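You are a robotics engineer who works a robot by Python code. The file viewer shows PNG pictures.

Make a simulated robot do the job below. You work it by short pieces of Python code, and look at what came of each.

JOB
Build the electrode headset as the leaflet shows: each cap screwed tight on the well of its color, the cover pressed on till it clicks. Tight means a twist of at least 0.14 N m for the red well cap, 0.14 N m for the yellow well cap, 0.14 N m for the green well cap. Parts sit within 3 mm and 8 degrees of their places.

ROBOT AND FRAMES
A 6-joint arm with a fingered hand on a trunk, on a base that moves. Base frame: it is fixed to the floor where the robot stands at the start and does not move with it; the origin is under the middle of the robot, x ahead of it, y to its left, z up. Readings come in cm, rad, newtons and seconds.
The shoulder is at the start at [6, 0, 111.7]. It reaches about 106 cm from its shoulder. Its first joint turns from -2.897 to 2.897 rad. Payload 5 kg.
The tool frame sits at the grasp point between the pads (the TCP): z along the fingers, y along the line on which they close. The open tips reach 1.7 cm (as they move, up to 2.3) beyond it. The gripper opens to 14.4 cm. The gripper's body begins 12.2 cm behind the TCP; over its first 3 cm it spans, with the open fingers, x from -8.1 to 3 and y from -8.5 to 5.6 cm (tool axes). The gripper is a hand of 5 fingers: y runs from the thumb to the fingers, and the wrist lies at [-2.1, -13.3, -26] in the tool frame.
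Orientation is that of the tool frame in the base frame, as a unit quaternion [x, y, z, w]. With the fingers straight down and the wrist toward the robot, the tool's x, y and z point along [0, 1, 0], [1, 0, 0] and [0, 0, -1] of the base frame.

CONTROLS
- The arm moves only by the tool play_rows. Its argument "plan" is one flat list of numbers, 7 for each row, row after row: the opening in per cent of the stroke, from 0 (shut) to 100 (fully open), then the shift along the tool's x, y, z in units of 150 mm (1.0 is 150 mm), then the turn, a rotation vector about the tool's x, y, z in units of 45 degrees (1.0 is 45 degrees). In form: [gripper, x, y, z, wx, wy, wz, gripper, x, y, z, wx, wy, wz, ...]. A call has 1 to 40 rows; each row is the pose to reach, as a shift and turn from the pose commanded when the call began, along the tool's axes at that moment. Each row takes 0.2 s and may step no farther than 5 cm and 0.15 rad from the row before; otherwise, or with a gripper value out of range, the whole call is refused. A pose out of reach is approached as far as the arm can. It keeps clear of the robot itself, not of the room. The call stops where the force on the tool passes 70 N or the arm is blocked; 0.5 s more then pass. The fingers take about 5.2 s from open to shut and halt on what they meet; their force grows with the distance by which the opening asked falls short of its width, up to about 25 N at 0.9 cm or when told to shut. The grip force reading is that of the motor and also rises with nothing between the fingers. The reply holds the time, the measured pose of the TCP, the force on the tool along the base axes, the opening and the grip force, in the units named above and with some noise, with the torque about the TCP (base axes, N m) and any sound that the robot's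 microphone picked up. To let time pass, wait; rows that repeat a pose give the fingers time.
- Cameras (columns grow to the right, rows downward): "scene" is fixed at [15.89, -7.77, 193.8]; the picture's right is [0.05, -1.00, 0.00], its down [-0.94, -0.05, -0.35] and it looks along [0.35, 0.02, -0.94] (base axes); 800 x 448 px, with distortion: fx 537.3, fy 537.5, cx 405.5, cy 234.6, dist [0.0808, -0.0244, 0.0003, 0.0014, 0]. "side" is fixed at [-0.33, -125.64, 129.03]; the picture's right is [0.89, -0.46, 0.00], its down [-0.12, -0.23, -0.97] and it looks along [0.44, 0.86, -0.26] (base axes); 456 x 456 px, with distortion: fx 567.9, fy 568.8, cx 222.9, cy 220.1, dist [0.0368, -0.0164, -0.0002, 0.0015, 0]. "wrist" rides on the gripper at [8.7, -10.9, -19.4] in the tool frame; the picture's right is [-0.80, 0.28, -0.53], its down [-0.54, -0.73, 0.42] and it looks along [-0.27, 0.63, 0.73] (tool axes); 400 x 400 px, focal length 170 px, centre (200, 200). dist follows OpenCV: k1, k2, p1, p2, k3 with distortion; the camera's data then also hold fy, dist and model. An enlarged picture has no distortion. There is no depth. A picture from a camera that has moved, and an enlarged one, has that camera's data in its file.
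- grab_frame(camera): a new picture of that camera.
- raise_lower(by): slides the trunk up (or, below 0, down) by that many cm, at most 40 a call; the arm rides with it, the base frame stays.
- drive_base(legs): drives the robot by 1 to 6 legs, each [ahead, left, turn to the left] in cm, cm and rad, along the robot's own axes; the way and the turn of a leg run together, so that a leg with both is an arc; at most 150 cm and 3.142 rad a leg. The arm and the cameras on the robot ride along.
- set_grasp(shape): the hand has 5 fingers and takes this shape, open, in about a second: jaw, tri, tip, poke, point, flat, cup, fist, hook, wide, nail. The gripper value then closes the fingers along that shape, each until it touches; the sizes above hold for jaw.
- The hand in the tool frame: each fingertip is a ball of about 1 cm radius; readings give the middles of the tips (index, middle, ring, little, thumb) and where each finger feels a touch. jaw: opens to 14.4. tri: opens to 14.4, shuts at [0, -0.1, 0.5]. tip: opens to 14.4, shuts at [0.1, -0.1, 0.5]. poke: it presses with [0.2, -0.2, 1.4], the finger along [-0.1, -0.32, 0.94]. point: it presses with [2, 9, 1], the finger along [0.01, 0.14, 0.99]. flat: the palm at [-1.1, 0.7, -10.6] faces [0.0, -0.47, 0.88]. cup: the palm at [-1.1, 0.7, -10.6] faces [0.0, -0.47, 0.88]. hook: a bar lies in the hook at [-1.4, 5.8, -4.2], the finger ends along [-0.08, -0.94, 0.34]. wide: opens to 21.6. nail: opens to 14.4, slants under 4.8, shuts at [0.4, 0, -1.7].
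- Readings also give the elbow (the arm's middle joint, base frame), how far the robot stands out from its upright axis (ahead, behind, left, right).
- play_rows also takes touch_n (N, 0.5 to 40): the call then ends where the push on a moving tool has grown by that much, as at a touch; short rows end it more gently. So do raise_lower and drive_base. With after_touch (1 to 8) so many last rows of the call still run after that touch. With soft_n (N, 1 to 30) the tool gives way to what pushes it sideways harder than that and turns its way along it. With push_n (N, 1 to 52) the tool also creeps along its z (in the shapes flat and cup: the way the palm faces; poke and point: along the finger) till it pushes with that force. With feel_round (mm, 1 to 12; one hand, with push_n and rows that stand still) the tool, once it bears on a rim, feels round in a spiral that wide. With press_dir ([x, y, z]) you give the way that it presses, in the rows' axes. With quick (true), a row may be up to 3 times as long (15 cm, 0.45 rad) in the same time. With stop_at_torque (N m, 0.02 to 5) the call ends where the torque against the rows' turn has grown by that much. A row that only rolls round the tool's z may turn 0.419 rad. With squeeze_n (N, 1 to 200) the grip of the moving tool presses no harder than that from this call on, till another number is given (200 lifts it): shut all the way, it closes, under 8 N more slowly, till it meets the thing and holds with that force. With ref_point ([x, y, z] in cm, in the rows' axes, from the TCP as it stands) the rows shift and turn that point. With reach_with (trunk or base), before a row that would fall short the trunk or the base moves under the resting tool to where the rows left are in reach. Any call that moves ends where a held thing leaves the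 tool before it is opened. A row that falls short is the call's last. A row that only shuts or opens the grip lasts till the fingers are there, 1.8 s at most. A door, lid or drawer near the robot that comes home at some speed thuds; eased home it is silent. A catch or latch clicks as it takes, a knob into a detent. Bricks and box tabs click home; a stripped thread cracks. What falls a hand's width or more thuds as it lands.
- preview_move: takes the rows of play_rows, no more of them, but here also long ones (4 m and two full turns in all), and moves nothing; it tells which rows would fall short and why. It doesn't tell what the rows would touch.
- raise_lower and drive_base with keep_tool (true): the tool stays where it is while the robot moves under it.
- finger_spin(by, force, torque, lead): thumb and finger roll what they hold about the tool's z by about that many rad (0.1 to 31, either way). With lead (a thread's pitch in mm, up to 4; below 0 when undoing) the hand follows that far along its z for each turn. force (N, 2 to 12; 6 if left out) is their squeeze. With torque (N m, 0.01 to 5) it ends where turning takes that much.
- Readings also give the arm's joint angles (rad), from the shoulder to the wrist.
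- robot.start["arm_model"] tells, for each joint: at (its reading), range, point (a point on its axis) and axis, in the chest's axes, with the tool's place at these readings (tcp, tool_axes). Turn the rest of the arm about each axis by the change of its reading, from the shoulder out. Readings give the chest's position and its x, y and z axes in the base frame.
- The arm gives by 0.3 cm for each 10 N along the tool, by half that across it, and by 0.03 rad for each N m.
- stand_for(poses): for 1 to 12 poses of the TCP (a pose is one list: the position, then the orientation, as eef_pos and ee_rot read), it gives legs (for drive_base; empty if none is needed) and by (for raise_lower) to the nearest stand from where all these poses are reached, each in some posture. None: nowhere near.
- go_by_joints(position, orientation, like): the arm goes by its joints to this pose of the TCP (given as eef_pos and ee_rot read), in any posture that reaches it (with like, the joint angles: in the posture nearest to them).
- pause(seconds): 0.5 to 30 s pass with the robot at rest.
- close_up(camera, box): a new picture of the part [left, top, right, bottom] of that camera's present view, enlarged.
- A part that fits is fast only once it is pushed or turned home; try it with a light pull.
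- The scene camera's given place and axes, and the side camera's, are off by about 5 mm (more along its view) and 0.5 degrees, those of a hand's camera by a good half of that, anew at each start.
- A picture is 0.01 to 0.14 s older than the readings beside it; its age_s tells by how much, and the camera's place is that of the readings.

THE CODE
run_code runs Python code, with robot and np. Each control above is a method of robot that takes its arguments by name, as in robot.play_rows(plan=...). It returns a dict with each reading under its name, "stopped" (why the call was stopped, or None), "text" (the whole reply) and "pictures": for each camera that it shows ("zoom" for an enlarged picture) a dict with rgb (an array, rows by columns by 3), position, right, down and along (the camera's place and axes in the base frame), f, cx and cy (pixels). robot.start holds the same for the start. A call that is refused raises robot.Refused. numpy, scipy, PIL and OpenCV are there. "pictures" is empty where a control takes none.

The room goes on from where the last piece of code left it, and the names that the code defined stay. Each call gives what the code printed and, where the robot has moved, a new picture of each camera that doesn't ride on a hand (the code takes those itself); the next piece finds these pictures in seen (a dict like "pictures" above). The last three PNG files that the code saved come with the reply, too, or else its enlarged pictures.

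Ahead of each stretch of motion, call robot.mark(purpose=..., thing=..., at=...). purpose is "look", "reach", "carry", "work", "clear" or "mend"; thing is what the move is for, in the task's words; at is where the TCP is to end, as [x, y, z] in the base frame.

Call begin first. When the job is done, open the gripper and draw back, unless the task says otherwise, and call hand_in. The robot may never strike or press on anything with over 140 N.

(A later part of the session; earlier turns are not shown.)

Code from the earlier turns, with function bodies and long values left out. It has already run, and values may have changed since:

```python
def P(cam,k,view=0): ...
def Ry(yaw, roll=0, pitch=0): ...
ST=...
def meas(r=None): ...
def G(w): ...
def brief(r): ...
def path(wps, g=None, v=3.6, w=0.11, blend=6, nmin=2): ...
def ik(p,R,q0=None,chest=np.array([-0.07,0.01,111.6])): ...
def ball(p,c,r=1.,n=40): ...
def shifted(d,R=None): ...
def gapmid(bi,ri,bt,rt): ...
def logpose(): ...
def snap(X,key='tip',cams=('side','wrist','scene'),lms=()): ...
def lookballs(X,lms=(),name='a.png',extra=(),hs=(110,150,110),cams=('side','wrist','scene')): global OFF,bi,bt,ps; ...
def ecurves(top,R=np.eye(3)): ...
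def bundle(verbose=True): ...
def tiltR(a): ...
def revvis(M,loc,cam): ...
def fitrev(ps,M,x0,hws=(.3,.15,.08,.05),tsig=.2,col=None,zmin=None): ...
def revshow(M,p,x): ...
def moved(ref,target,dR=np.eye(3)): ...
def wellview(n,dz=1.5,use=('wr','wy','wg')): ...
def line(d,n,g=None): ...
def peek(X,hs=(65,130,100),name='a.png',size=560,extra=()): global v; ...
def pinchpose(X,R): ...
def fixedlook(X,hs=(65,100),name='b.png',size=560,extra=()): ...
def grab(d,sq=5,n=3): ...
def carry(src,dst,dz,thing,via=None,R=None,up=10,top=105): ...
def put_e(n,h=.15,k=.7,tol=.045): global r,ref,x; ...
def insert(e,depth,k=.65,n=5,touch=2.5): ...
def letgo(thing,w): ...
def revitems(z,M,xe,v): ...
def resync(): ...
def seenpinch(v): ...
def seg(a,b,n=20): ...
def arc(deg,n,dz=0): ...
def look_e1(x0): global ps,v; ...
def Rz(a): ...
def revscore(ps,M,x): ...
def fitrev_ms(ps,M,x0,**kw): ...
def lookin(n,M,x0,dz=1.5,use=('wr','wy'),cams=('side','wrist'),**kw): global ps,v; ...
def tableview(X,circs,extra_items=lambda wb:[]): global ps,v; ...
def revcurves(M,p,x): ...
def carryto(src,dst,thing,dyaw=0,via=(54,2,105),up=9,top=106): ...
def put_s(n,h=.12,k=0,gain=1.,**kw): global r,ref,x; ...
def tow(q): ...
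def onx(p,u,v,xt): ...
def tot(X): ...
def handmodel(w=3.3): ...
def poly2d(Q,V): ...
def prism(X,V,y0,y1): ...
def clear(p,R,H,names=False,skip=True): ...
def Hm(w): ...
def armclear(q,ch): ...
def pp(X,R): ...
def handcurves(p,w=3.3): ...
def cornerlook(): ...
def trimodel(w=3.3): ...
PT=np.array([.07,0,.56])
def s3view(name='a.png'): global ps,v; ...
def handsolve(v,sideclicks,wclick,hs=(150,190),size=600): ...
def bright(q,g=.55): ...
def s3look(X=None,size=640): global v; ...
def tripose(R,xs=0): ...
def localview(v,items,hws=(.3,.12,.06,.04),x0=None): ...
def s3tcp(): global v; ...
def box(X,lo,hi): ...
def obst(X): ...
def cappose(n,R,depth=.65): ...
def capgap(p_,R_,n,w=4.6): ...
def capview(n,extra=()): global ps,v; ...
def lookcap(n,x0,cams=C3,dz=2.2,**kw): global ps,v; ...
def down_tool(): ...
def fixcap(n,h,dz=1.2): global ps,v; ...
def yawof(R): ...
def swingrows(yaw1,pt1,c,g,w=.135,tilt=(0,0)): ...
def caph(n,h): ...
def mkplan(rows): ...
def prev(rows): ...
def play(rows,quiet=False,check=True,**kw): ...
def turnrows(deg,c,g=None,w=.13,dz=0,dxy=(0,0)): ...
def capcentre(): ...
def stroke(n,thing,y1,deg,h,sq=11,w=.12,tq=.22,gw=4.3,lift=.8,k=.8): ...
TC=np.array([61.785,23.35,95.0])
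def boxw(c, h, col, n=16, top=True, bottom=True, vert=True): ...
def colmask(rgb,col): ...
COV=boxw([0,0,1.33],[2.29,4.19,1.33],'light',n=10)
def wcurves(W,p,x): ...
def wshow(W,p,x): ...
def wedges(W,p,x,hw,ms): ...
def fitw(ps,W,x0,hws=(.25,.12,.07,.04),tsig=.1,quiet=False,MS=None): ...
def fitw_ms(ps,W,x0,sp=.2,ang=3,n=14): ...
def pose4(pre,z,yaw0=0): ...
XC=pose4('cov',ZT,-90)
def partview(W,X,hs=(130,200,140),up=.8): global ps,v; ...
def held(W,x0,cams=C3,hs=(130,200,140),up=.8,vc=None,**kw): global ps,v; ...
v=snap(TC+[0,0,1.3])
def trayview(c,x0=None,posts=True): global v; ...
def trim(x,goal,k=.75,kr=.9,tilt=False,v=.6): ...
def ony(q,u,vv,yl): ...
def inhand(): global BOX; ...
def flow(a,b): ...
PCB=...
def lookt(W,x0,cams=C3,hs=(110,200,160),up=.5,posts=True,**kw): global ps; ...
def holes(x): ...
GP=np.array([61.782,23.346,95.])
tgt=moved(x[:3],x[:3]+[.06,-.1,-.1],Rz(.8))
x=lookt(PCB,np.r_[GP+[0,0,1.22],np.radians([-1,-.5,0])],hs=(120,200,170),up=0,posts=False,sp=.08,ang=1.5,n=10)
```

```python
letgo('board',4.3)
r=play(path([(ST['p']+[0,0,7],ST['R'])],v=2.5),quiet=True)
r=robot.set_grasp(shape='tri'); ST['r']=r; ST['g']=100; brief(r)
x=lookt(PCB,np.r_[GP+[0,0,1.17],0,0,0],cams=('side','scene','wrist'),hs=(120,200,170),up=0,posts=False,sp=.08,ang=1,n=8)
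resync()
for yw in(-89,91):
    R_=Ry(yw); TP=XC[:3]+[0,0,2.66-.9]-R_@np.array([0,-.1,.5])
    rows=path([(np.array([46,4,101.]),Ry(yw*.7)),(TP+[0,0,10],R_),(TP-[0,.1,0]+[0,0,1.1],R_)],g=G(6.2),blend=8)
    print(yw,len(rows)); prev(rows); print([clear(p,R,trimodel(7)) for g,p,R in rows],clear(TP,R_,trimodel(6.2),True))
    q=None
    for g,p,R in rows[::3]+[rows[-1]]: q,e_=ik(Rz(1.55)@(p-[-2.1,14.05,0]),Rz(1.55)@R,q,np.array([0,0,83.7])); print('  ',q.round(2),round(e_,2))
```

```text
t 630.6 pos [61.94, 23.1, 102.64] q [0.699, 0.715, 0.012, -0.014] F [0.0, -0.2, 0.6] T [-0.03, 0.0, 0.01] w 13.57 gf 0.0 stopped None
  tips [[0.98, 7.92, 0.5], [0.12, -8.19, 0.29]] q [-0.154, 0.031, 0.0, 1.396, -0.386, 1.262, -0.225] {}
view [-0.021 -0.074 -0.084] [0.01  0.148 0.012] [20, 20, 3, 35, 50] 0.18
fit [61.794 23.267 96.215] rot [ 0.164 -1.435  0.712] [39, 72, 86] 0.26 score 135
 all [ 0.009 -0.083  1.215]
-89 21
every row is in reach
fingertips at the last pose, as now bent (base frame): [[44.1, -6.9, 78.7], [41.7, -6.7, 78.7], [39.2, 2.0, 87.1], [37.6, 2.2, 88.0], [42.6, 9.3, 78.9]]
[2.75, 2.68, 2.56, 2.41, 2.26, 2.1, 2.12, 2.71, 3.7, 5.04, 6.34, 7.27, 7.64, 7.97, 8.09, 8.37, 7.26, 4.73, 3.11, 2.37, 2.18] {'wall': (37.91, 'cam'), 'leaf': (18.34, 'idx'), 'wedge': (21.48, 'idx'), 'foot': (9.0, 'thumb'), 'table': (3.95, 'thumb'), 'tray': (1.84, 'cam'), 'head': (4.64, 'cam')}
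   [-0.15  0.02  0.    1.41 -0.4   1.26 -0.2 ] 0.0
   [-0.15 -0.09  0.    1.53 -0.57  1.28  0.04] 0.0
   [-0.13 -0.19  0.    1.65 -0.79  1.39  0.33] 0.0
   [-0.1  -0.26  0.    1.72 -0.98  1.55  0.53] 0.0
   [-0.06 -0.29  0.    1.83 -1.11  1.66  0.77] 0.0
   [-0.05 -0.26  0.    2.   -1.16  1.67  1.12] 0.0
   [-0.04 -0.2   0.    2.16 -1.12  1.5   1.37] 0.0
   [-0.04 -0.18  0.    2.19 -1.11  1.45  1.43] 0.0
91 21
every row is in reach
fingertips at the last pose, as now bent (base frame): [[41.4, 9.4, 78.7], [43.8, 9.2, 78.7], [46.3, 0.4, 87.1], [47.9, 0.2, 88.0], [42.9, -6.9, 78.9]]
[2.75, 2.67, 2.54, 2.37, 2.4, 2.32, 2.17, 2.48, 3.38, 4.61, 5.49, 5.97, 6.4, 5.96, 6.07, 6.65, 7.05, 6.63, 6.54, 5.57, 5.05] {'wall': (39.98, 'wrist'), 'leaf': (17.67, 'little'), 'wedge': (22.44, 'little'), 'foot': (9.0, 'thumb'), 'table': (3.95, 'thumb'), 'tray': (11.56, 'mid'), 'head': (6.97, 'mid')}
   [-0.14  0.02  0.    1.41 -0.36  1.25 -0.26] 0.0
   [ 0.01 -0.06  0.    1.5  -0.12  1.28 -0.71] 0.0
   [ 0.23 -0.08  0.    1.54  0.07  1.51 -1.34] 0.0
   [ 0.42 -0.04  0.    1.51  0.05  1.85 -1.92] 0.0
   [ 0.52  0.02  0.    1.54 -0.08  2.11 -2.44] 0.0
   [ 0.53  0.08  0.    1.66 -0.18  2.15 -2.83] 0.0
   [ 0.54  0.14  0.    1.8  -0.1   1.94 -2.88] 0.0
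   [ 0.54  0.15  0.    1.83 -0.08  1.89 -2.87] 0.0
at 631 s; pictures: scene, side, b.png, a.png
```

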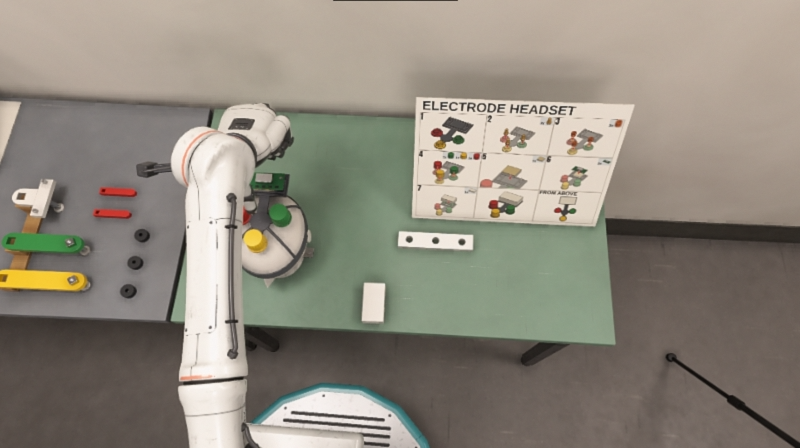

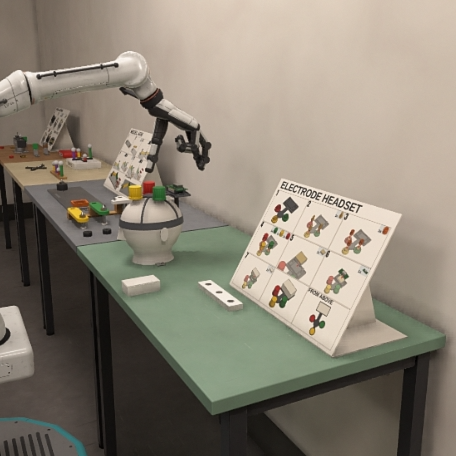

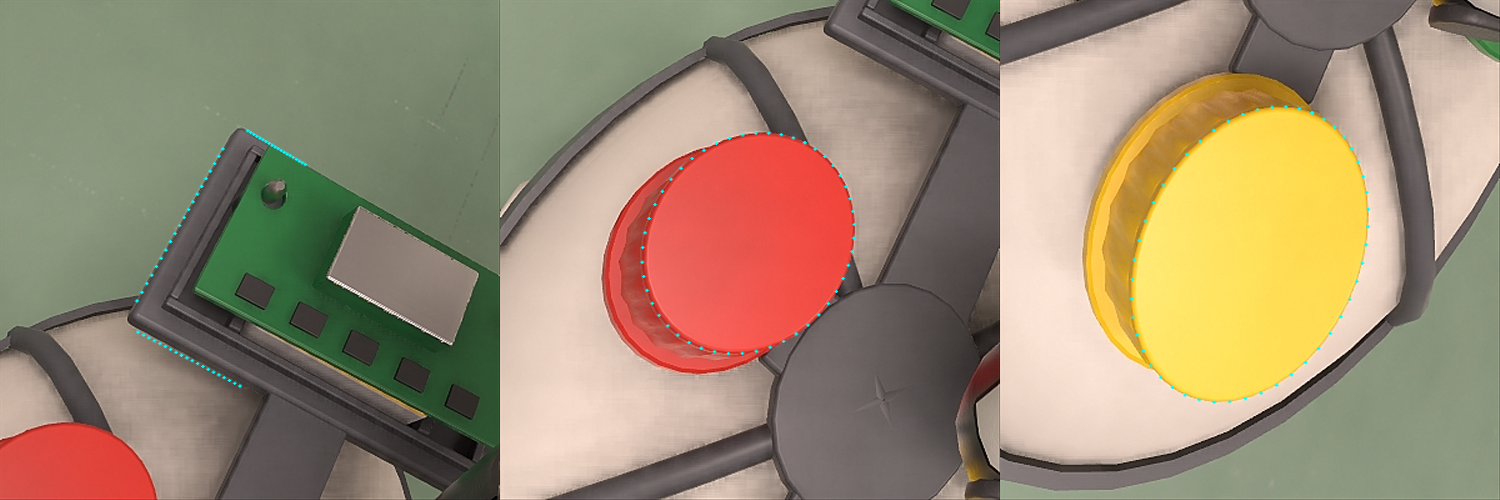

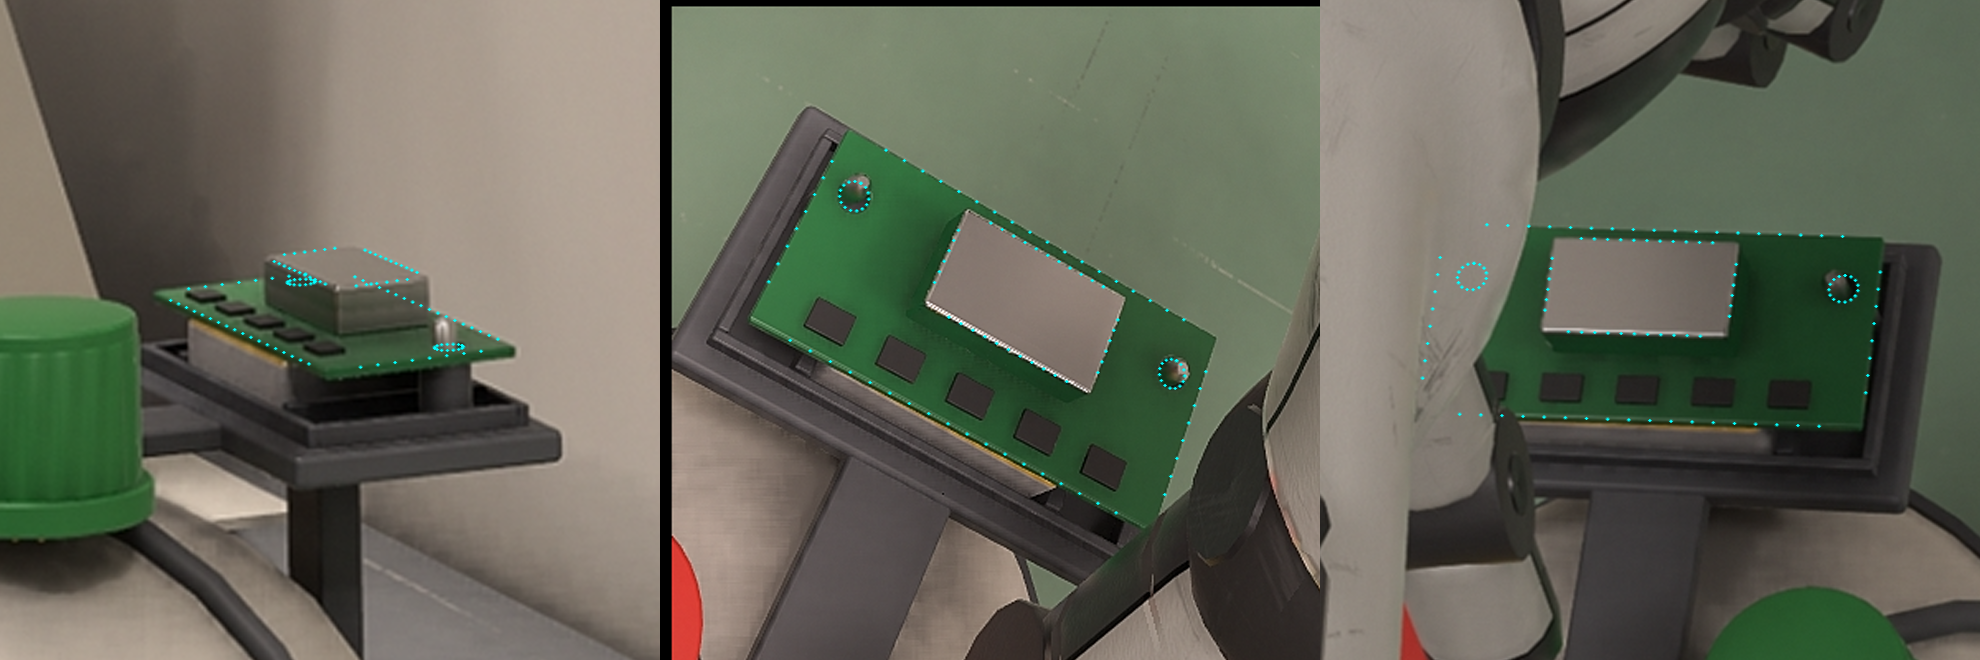

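```python
R_=Ry(91); TP=XC[:3]+[0,0,2.66-.85]-R_@np.array([0,-.1,.5])
rows=path([(np.array([46,4,102.]),Ry(91*.7)),(TP+[0,0,10],R_),(TP-[0,.1,0]+[0,0,1.2],R_)],g=G(6.3),blend=8,v=3.3)
robot.mark(purpose='reach',thing='cover',at=list(TP))
r=play(rows+[rows[-1]],squeeze_n=20); print(r['fingertips'])
ptcp=partview(COV,XC,(170,200,190),up=1.8); print(TP-ptcp)
zs=fixedlook(np.array([58,23.4,96.]),hs=(190,330),size=800)
```

```text
t 635.4 pos [42.81, 1.1, 79.48] q [-0.009, 1.0, 0.003, -0.001] F [-0.7, -0.1, 0.8] T [0.02, 0.03, 0.0] w 6.26 gf 0.1 stopped None
  tips [[1.3, 4.29, 0.57], [-0.04, -4.3, 0.39]] q [0.536, 0.162, 0.0, 1.813, -0.082, 1.902, -2.878] {"joints allow a turn about the tool's z of": [1.745, 0.0]}
[[1.3, 4.29, 0.57], [-1.2, 4.21, 0.55], [-3.48, -1.02, -7.81], [-5.25, -1.27, -8.69], [-0.04, -4.3, 0.39]]
view [-0.033 -0.109  0.004] [ 0.023 -0.031  0.013] [8, 4, 8, 19, 13, 17, 6, 2, 0] 0.14
[-0.261  0.19  -1.222]
at 635 s; pictures: scene, side, a.png, b.png
```

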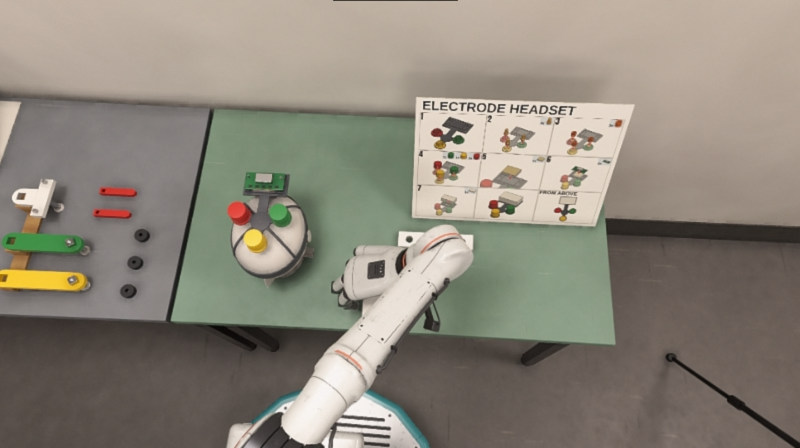

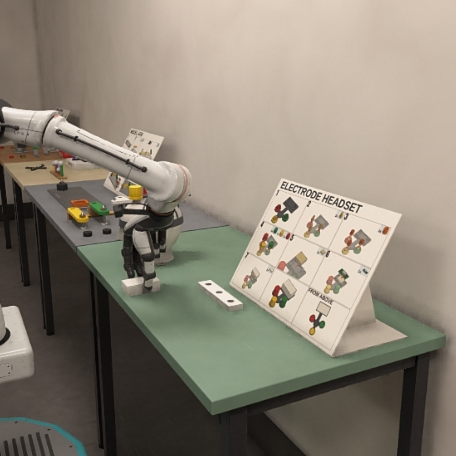

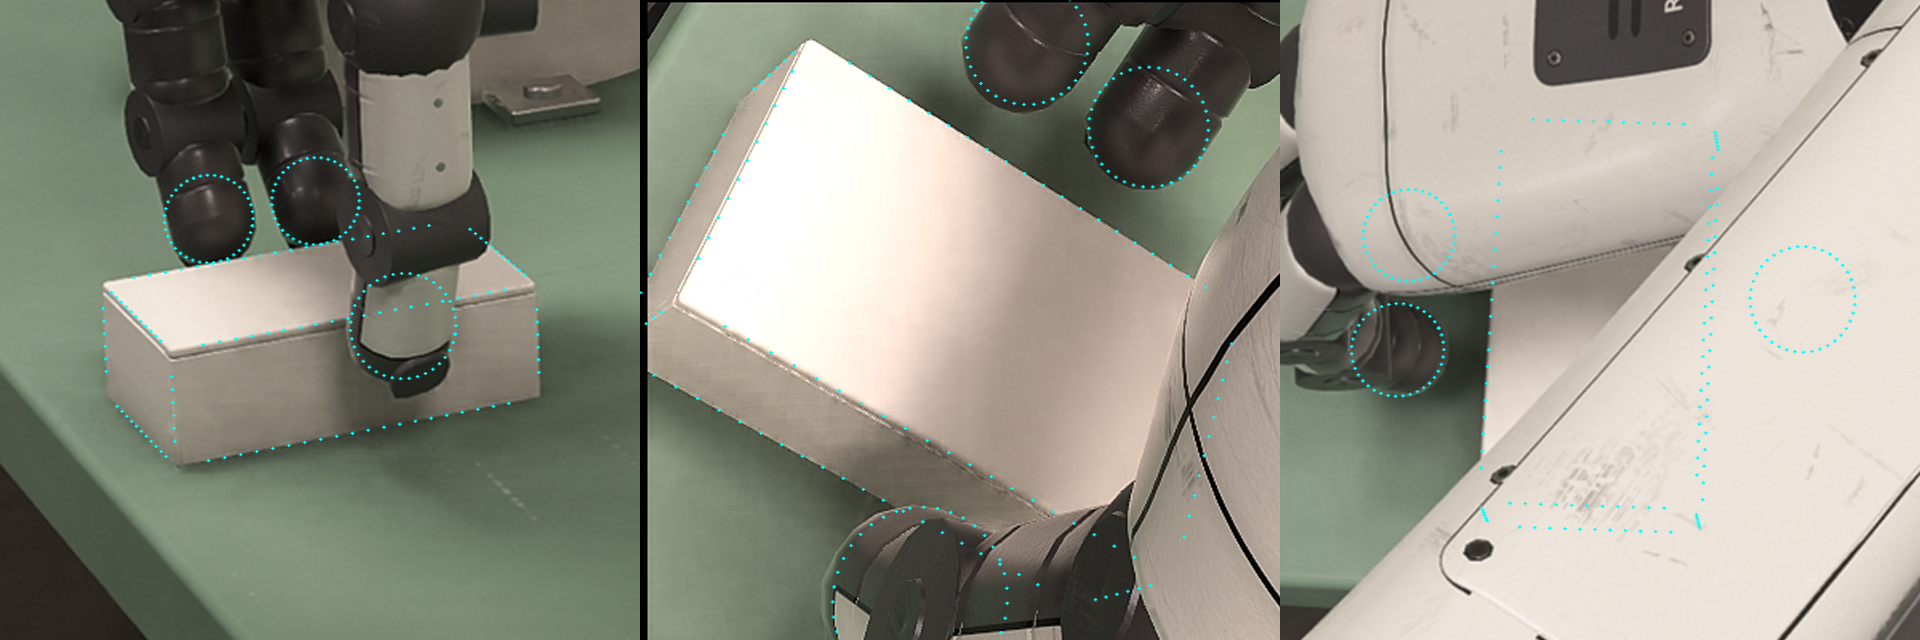

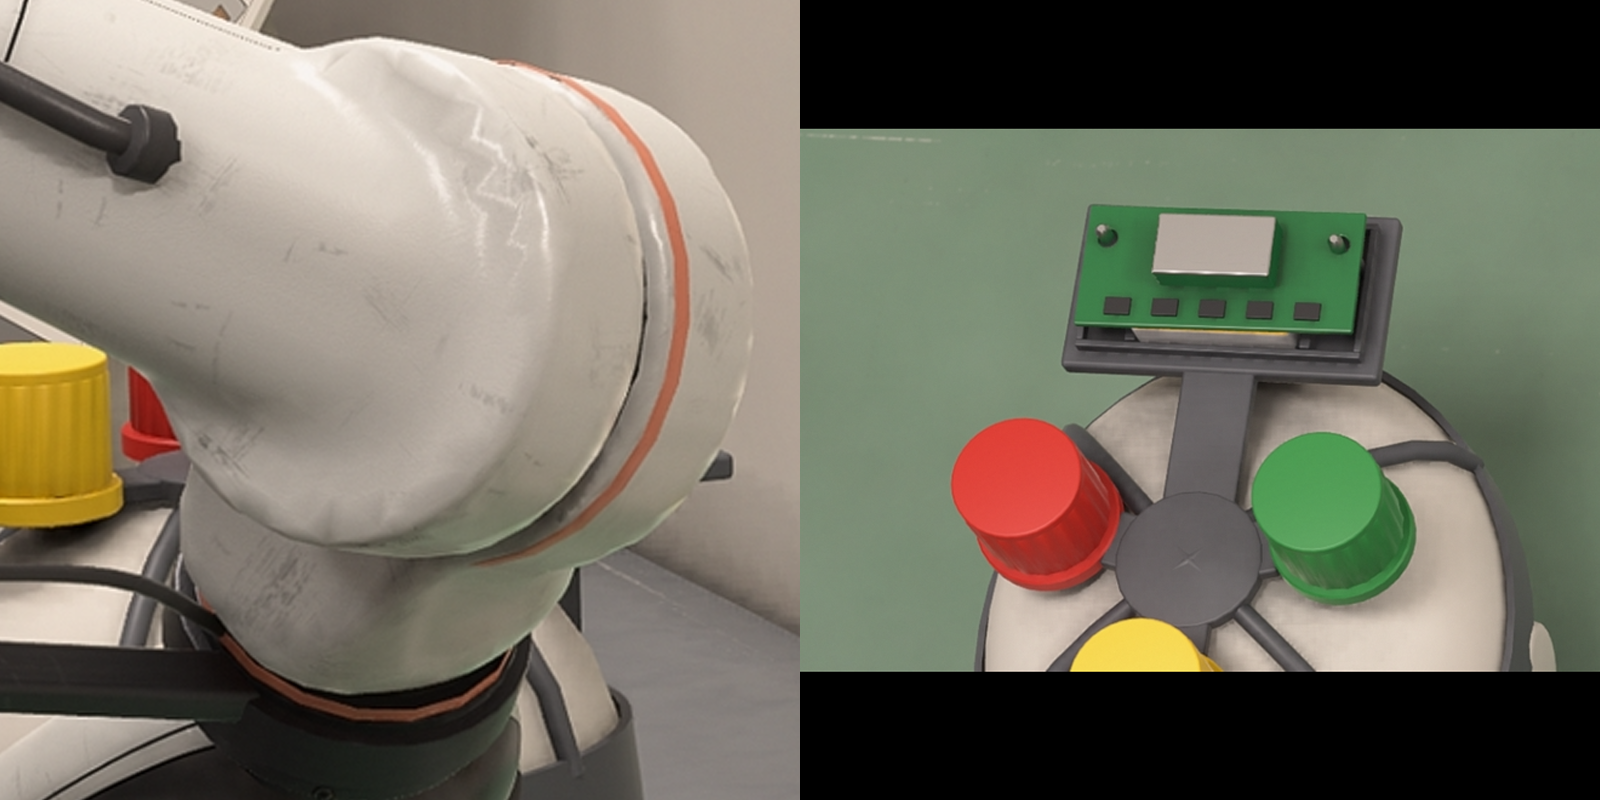

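```python
r=grab((TP-ptcp)*[.85,.85,.96],sq=10,n=3); print(r['fingertips'])
x=held(COV,XC,('side','scene'),(170,200,190),up=1.5,n=8,sp=.1,ang=1.2); print(x[:3]-XC[:3])
xw=fitw_ms([P('wrist','tip',v)],COV,x,sp=.1,ang=1,n=6); mp,mR=meas(); pw=seenpinch(v)-mR@PT; print('in tool',mR.T@(xw[:3]-pw))
```

```text
t 639.0 pos [42.51, 1.52, 78.1] q [-0.009, 1.0, 0.003, -0.001] F [-1.0, -0.3, 1.1] T [0.02, 0.01, -0.01] w 4.03 gf 9.8 stopped None
  tips [[1.15, 2.89, 0.6], [0.06, -3.27, 0.42]] q [0.534, 0.162, 0.0, 1.847, -0.061, 1.861, -2.873] {'mean force': [-0.03, 0.06, -0.1], 'touch': [[1.24, 2.26, 0.64], [-1.25, 2.19, 0.48], None, None, [0.0, -2.38, 0.36]], "joints allow a turn about the tool's z of": [1.745, 0.0]}
[[1.15, 2.89, 0.6], [-1.24, 3.03, 0.51], [-3.49, -0.74, -9.22], [-5.22, -0.82, -9.98], [0.06, -3.27, 0.42]]
fit [42.536  1.513 76.032] rot [  0.079  -0.134 -88.633] [87, 24] 0.24 score 82
[0.043 0.089 0.022]
fit [42.716  1.441 76.039] rot [ -0.04    0.075 -88.564] [68] 0.11 score 56
in tool [-0.116 -0.14   2.189]
at 639 s; pictures: scene, side, a.png
```

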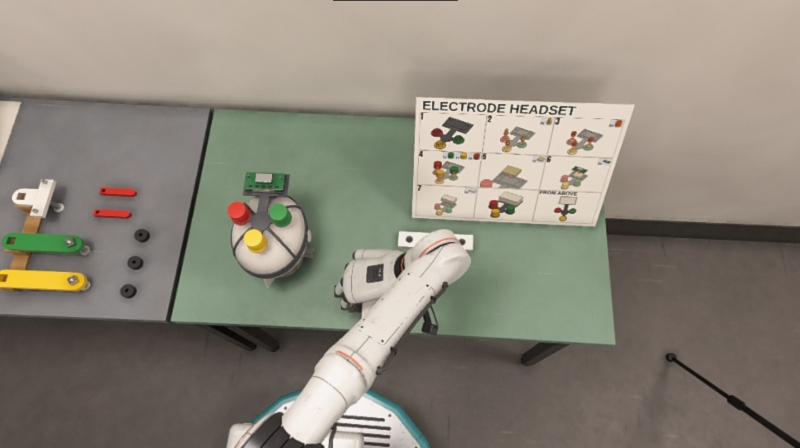

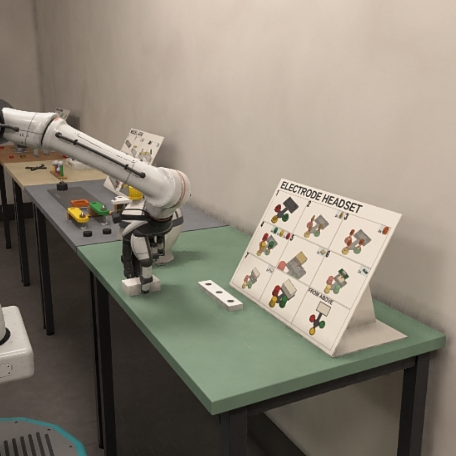

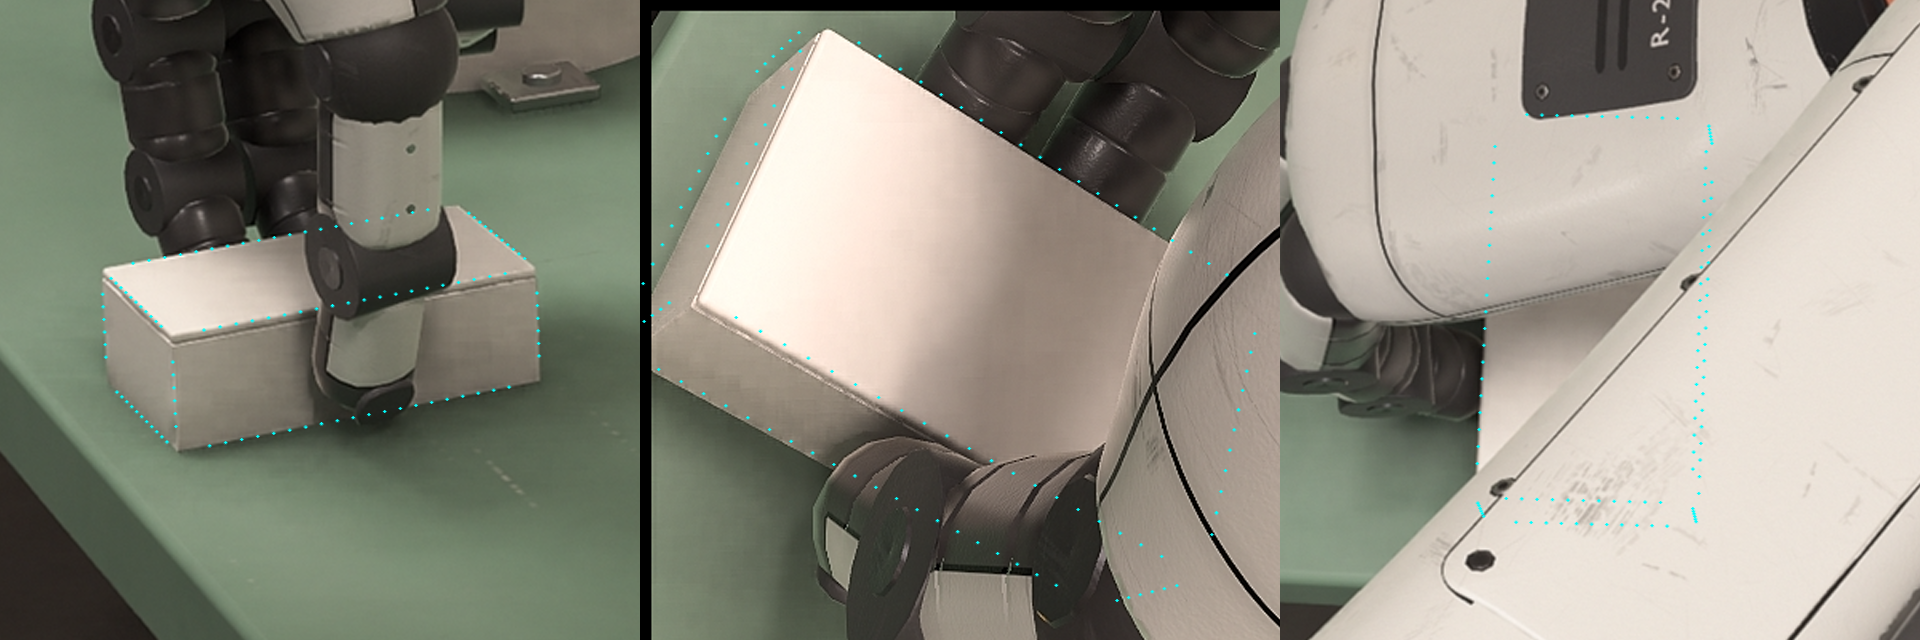

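```python
resync(); OFF=np.array([-.02,.2,.1])
src=ST['p']+OFF+ST['R']@np.array([-.116,-.14,2.19]); dst=TC+[0,0,2.05]; dR=Rz(-91.4)
tgt=moved(src,dst,dR)
Pts,N=trimodel(4.2); ex=np.array([[sx*4.2,sy*2.3,2.2,.1] for sx in(1,0,-1) for sy in(1,-1)]); CM=(np.vstack([Pts,ex]),N+['cov']*6)
rows=path([moved(src,src+[0,0,9],Rz(-5)),moved(src,np.array([52,5,100.5]),Rz(-45)),moved(src,np.r_[dst[:2],102.],dR),tgt],blend=8,v=3.0)
cl=[clear(p,R,CM) for g,p,R in rows]; print(len(rows),cl,[p.round(1) for g,p,R in rows[-5:]]); assert min(cl[1:-5])>2
robot.mark(purpose='carry',thing='cover',at=list(tgt[0]-[0,0,2]))
r=play(rows+[rows[-1]])
x=lookt(COV,np.r_[dst,0,0,0],hs=(140,200,190),up=.5,posts=False,sp=.15,ang=1.5,n=20)
```

```text
22 [4.38, 5.82, 7.13, 7.25, 7.39, 7.1, 6.91, 7.01, 7.27, 7.06, 6.11, 4.69, 3.42, 2.92, 3.09, 3.3, 3.49, 3.53, 2.25, 0.45, -0.74, -1.18] [array([ 61.3,  22.1, 103.9]), array([ 61.9,  23.2, 102.6]), array([ 61.9,  23.3, 100.8]), array([61.9, 23.3, 99.6]), array([61.9, 23.3, 99.1])]
t 643.7 pos [62.1, 23.27, 99.19] q [0.709, 0.706, 0.001, 0.002] F [0.5, -0.1, 1.4] T [0.03, -0.03, -0.03] w 4.19 gf 9.3 stopped None
  tips [[1.27, 3.0, 0.46], [0.11, -3.35, 0.47]] q [-0.188, 0.012, 0.0, 1.506, -0.435, 1.152, -0.117] {'touch': [[1.26, 2.18, 0.52], [-1.29, 2.15, 0.48], None, None, [0.08, -2.43, 0.47]], "joints allow a turn about the tool's z of": [1.571, -1.745]}
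view [-0.035 -0.246 -0.04 ] [-0.467 -0.113 -0.023] [20, 2, 17, 40, 49] 0.23
fit [61.772 23.382 97.159] rot [ 0.179  0.027 -0.64 ] [80, 60, 40] 0.2 score 136
 all [-0.013  0.032  2.159]
at 644 s; pictures: scene, side, b.png, a.png
```

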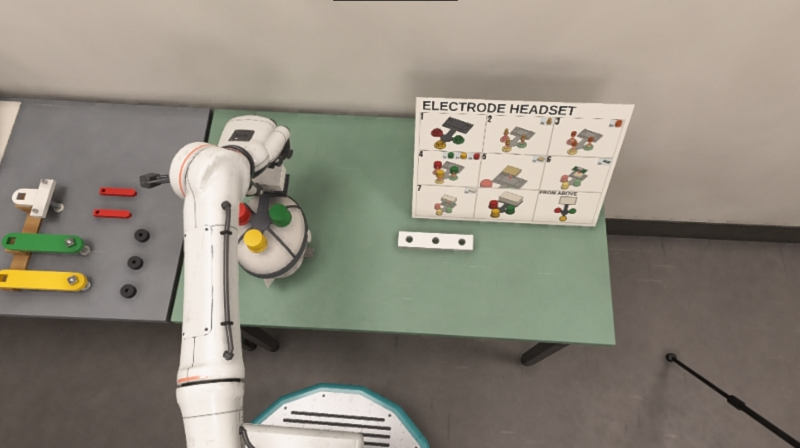

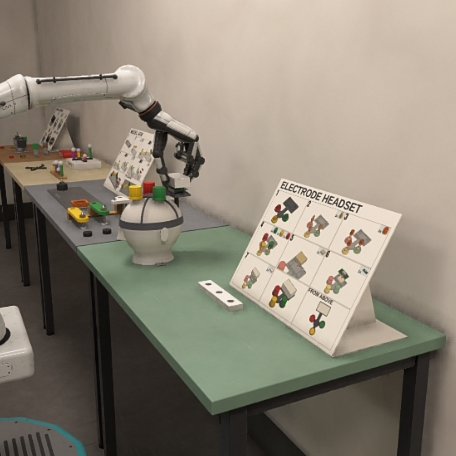

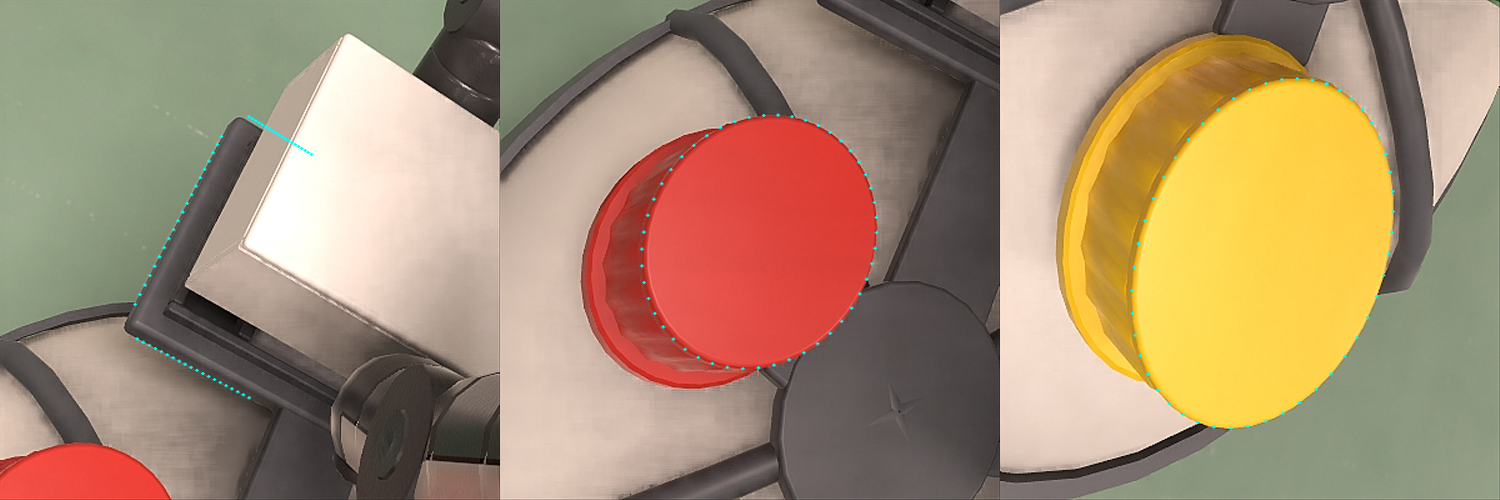

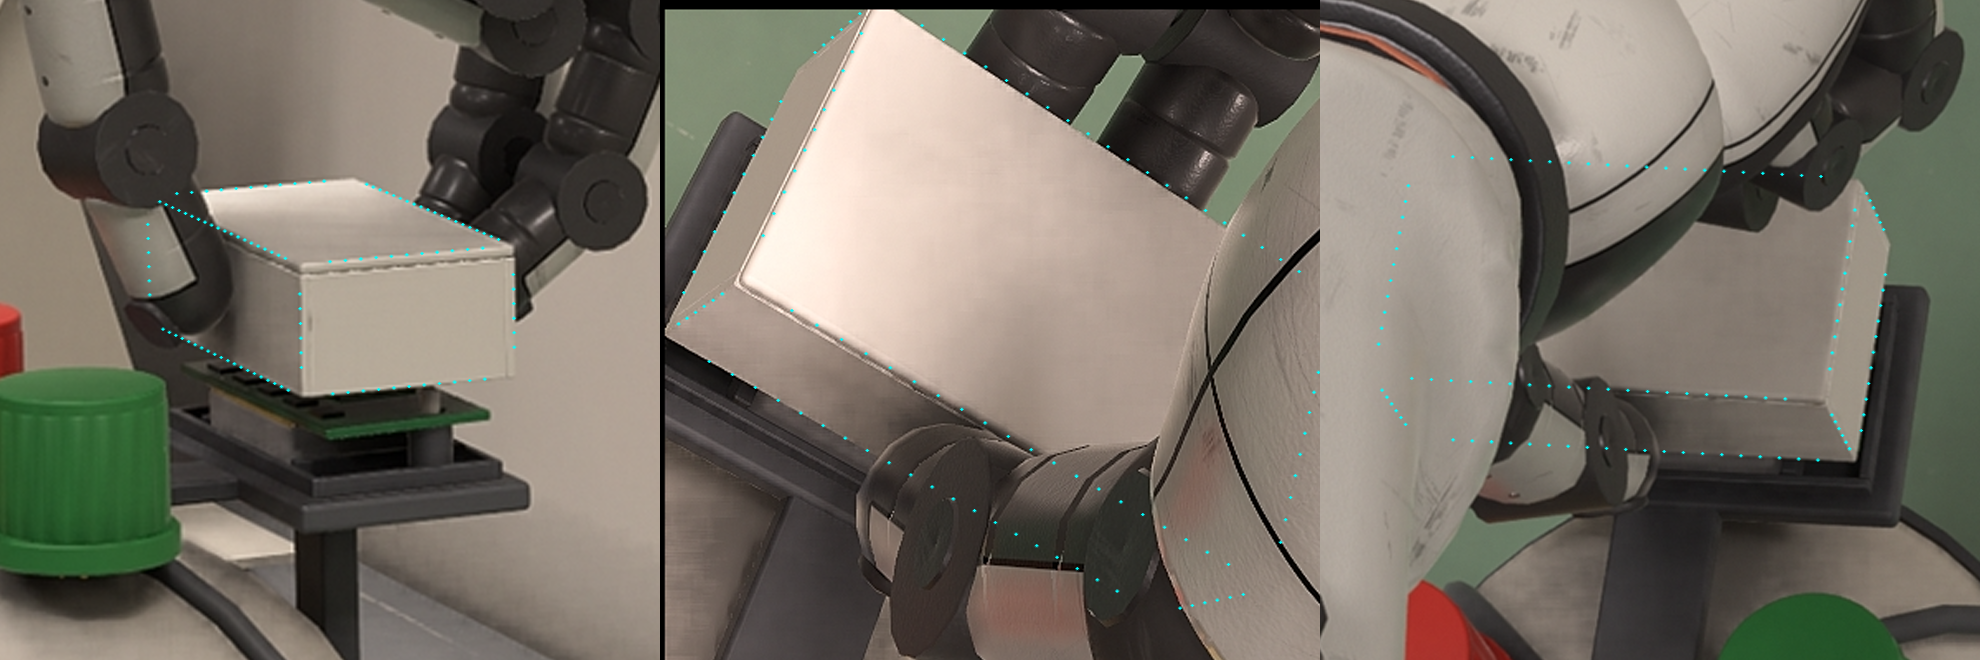

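```python
tgt=moved(x[:3],x[:3]+[.01,-.07,-.5],Rz(.55))
rows=path([tgt],v=.4,w=.02,nmin=2); rows+=[(0,tgt[0]-[0,0,d],tgt[1]) for d in(.2,.4,.6,.8,1.0)]
r=play(rows,touch_n=2.5)
x=lookt(COV,np.r_[TC+[0,-.04,.66],0,0,0],hs=(140,200,190),up=.8,posts=False,sp=.12,ang=1.5,n=16)
```

```text
t 646.0 pos [61.99, 23.39, 97.66] q [0.705, 0.709, 0.0, 0.002] F [-0.1, -0.6, -0.5] T [0.0, 0.04, 0.01] w 4.05 gf 9.8 stopped None
  tips [[1.18, 2.84, 0.62], [-0.06, -3.28, 0.39]] q [-0.188, 0.005, 0.0, 1.546, -0.417, 1.11, -0.11] {'touch': [[1.24, 2.17, 0.63], [-1.3, 2.15, 0.45], None, None, [0.0, -2.4, 0.36]], "joints allow a turn about the tool's z of": [1.745, -1.745]}
view [ 0.017 -0.068  0.127] [-0.522 -0.05  -0.043] [20, 2, 20, 47, 49] 0.22
fit [61.68  23.359 95.594] rot [-0.661 -0.015  0.653] [79, 53, 38] 0.25 score 121
 all [-0.105  0.009  0.594]
at 646 s; pictures: scene, side, b.png, a.png
```

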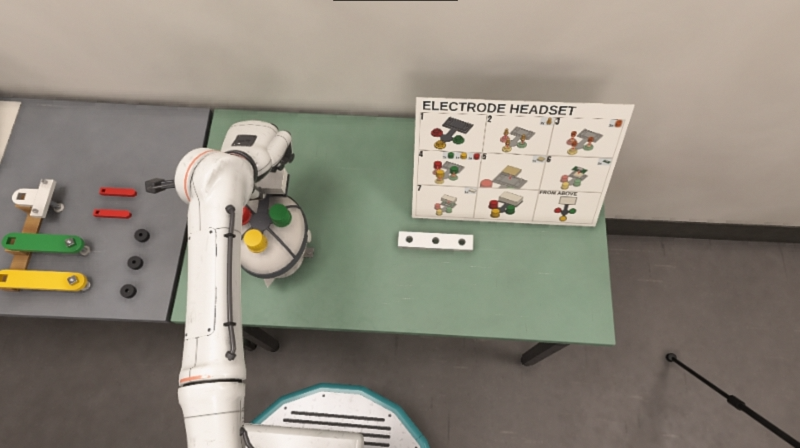

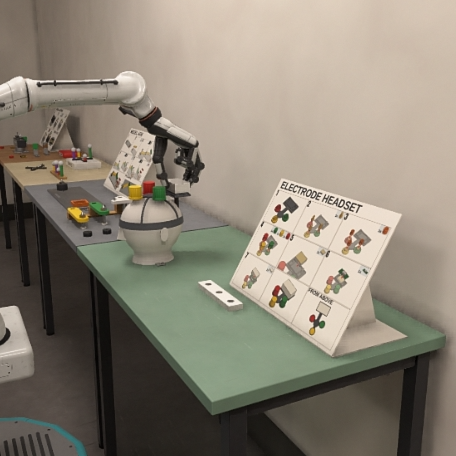

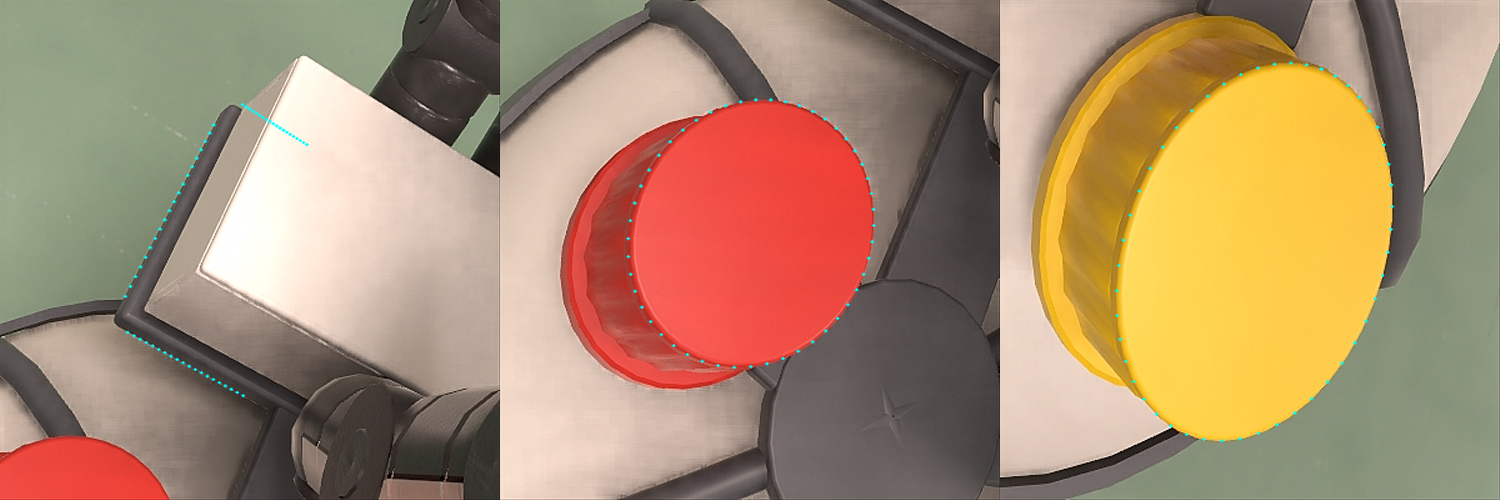

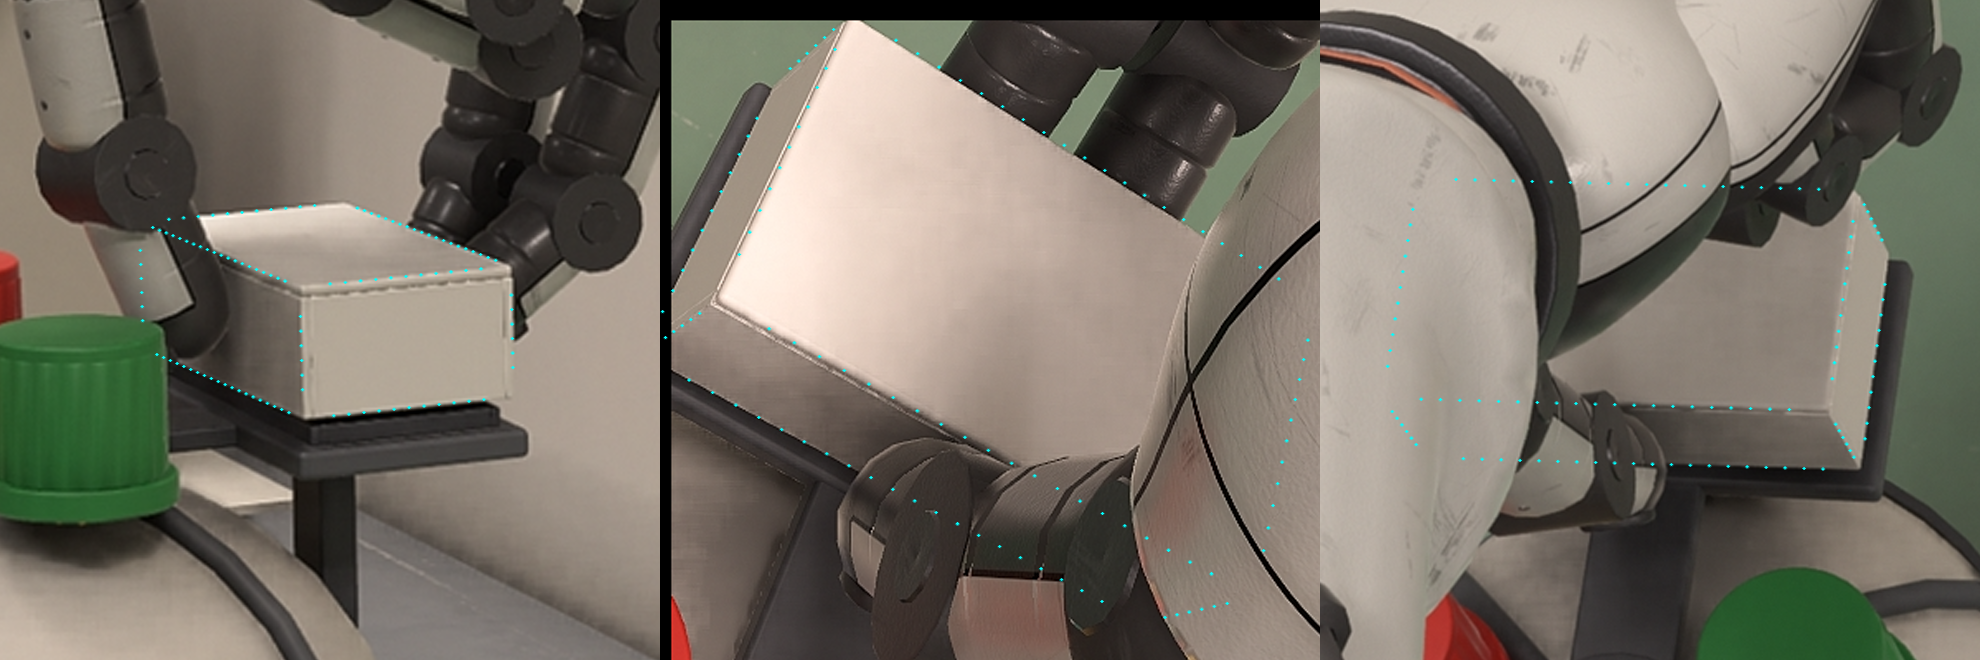

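```python
tgt=moved(x[:3],x[:3]+[.08,0,-.05],Rz(-.45))
rows=[(0,)+tgt]+[(0,tgt[0]-[0,0,d],tgt[1]) for d in(.1,.2,.3,.4,.5,.6)]
r=play(rows,touch_n=3.0); print(r['text'])
x=lookt(COV,np.r_[TC+[0,0,.2],0,0,0],hs=(140,200,190),up=1,posts=False,sp=.14,ang=1.5,n=20)
```

```text
t 647.7 pos [62.05, 23.34, 97.58] q [0.708, 0.706, 0.001, 0.002] F [0.6, 1.6, 0.3] T [0.06, 0.01, 0.0] w 4.08 gf 10.2 stopped stopped in row 6: the force on the tool changed by as much as was asked; the commanded pose now lies on the row's line, as far along as the tool got
  tips [[1.18, 2.84, 0.62], [-0.06, -3.28, 0.39]] q [-0.188, 0.009, 0.0, 1.548, -0.422, 1.107, -0.099] {'touch': [[1.29, 2.17, 0.64], [-1.37, 2.2, 0.45], None, None, [0.04, -2.38, 0.36]], "joints allow a turn about the tool's z of": [1.745, -1.92], 'stopped in row 6': "the force on the tool changed by as much as was asked; the commanded pose now lies on the row's line, as far along as the tool got"}
clock: 647.7
eef_pos: [62.05, 23.34, 97.58]
ee_rot: [0.708, 0.706, 0.001, 0.002]
ft_force: [0.6, 1.6, 0.3]
wrist_torque: [0.06, 0.01, 0.0]
grip_width: 4.08
gripper_force: 10.2
shape: tri
fingertips: [[1.18, 2.84, 0.62], [-1.25, 3.08, 0.51], [-3.57, -0.58, -9.26], [-5.29, -0.86, -9.99], [-0.06, -3.28, 0.39]]
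touch: [[1.29, 2.17, 0.64], [-1.37, 2.2, 0.45], -, -, [0.04, -2.38, 0.36]]
joint angles: [-0.188, 0.009, 0.0, 1.548, -0.422, 1.107, -0.099]
elbow: [8.28, 14.44, 119.18]
joints allow a turn about the tool's z of: [1.745, -1.92]
trunk travel left (down, up): [-24.6, 34.4]
robot x, y, heading: [-2.13, 14.04, -0.027]
stands out: [72.3, 31.9, 31.9, 31.9]
chest position: [-1.91, 14.14, 83.78]
chest axes: [[0.9996, -0.0291, -0.0008], [0.0291, 0.9996, -0.0007], [0.0008, 0.0007, 1.0]]
stopped in row 6: the force on the tool changed by as much as was asked; the commanded pose now lies on the row's line, as far along as the tool got
view [-0.065 -0.148  0.108] [-0.428 -0.064 -0.011] [20, 2, 19, 41, 48] 0.21
fit [61.807 23.291 95.41 ] rot [0.071 0.107 0.069] [71, 54, 37] 0.26 score 117
 all [ 0.022 -0.059  0.41 ]
at 648 s; pictures: scene, side, b.png, a.png
```

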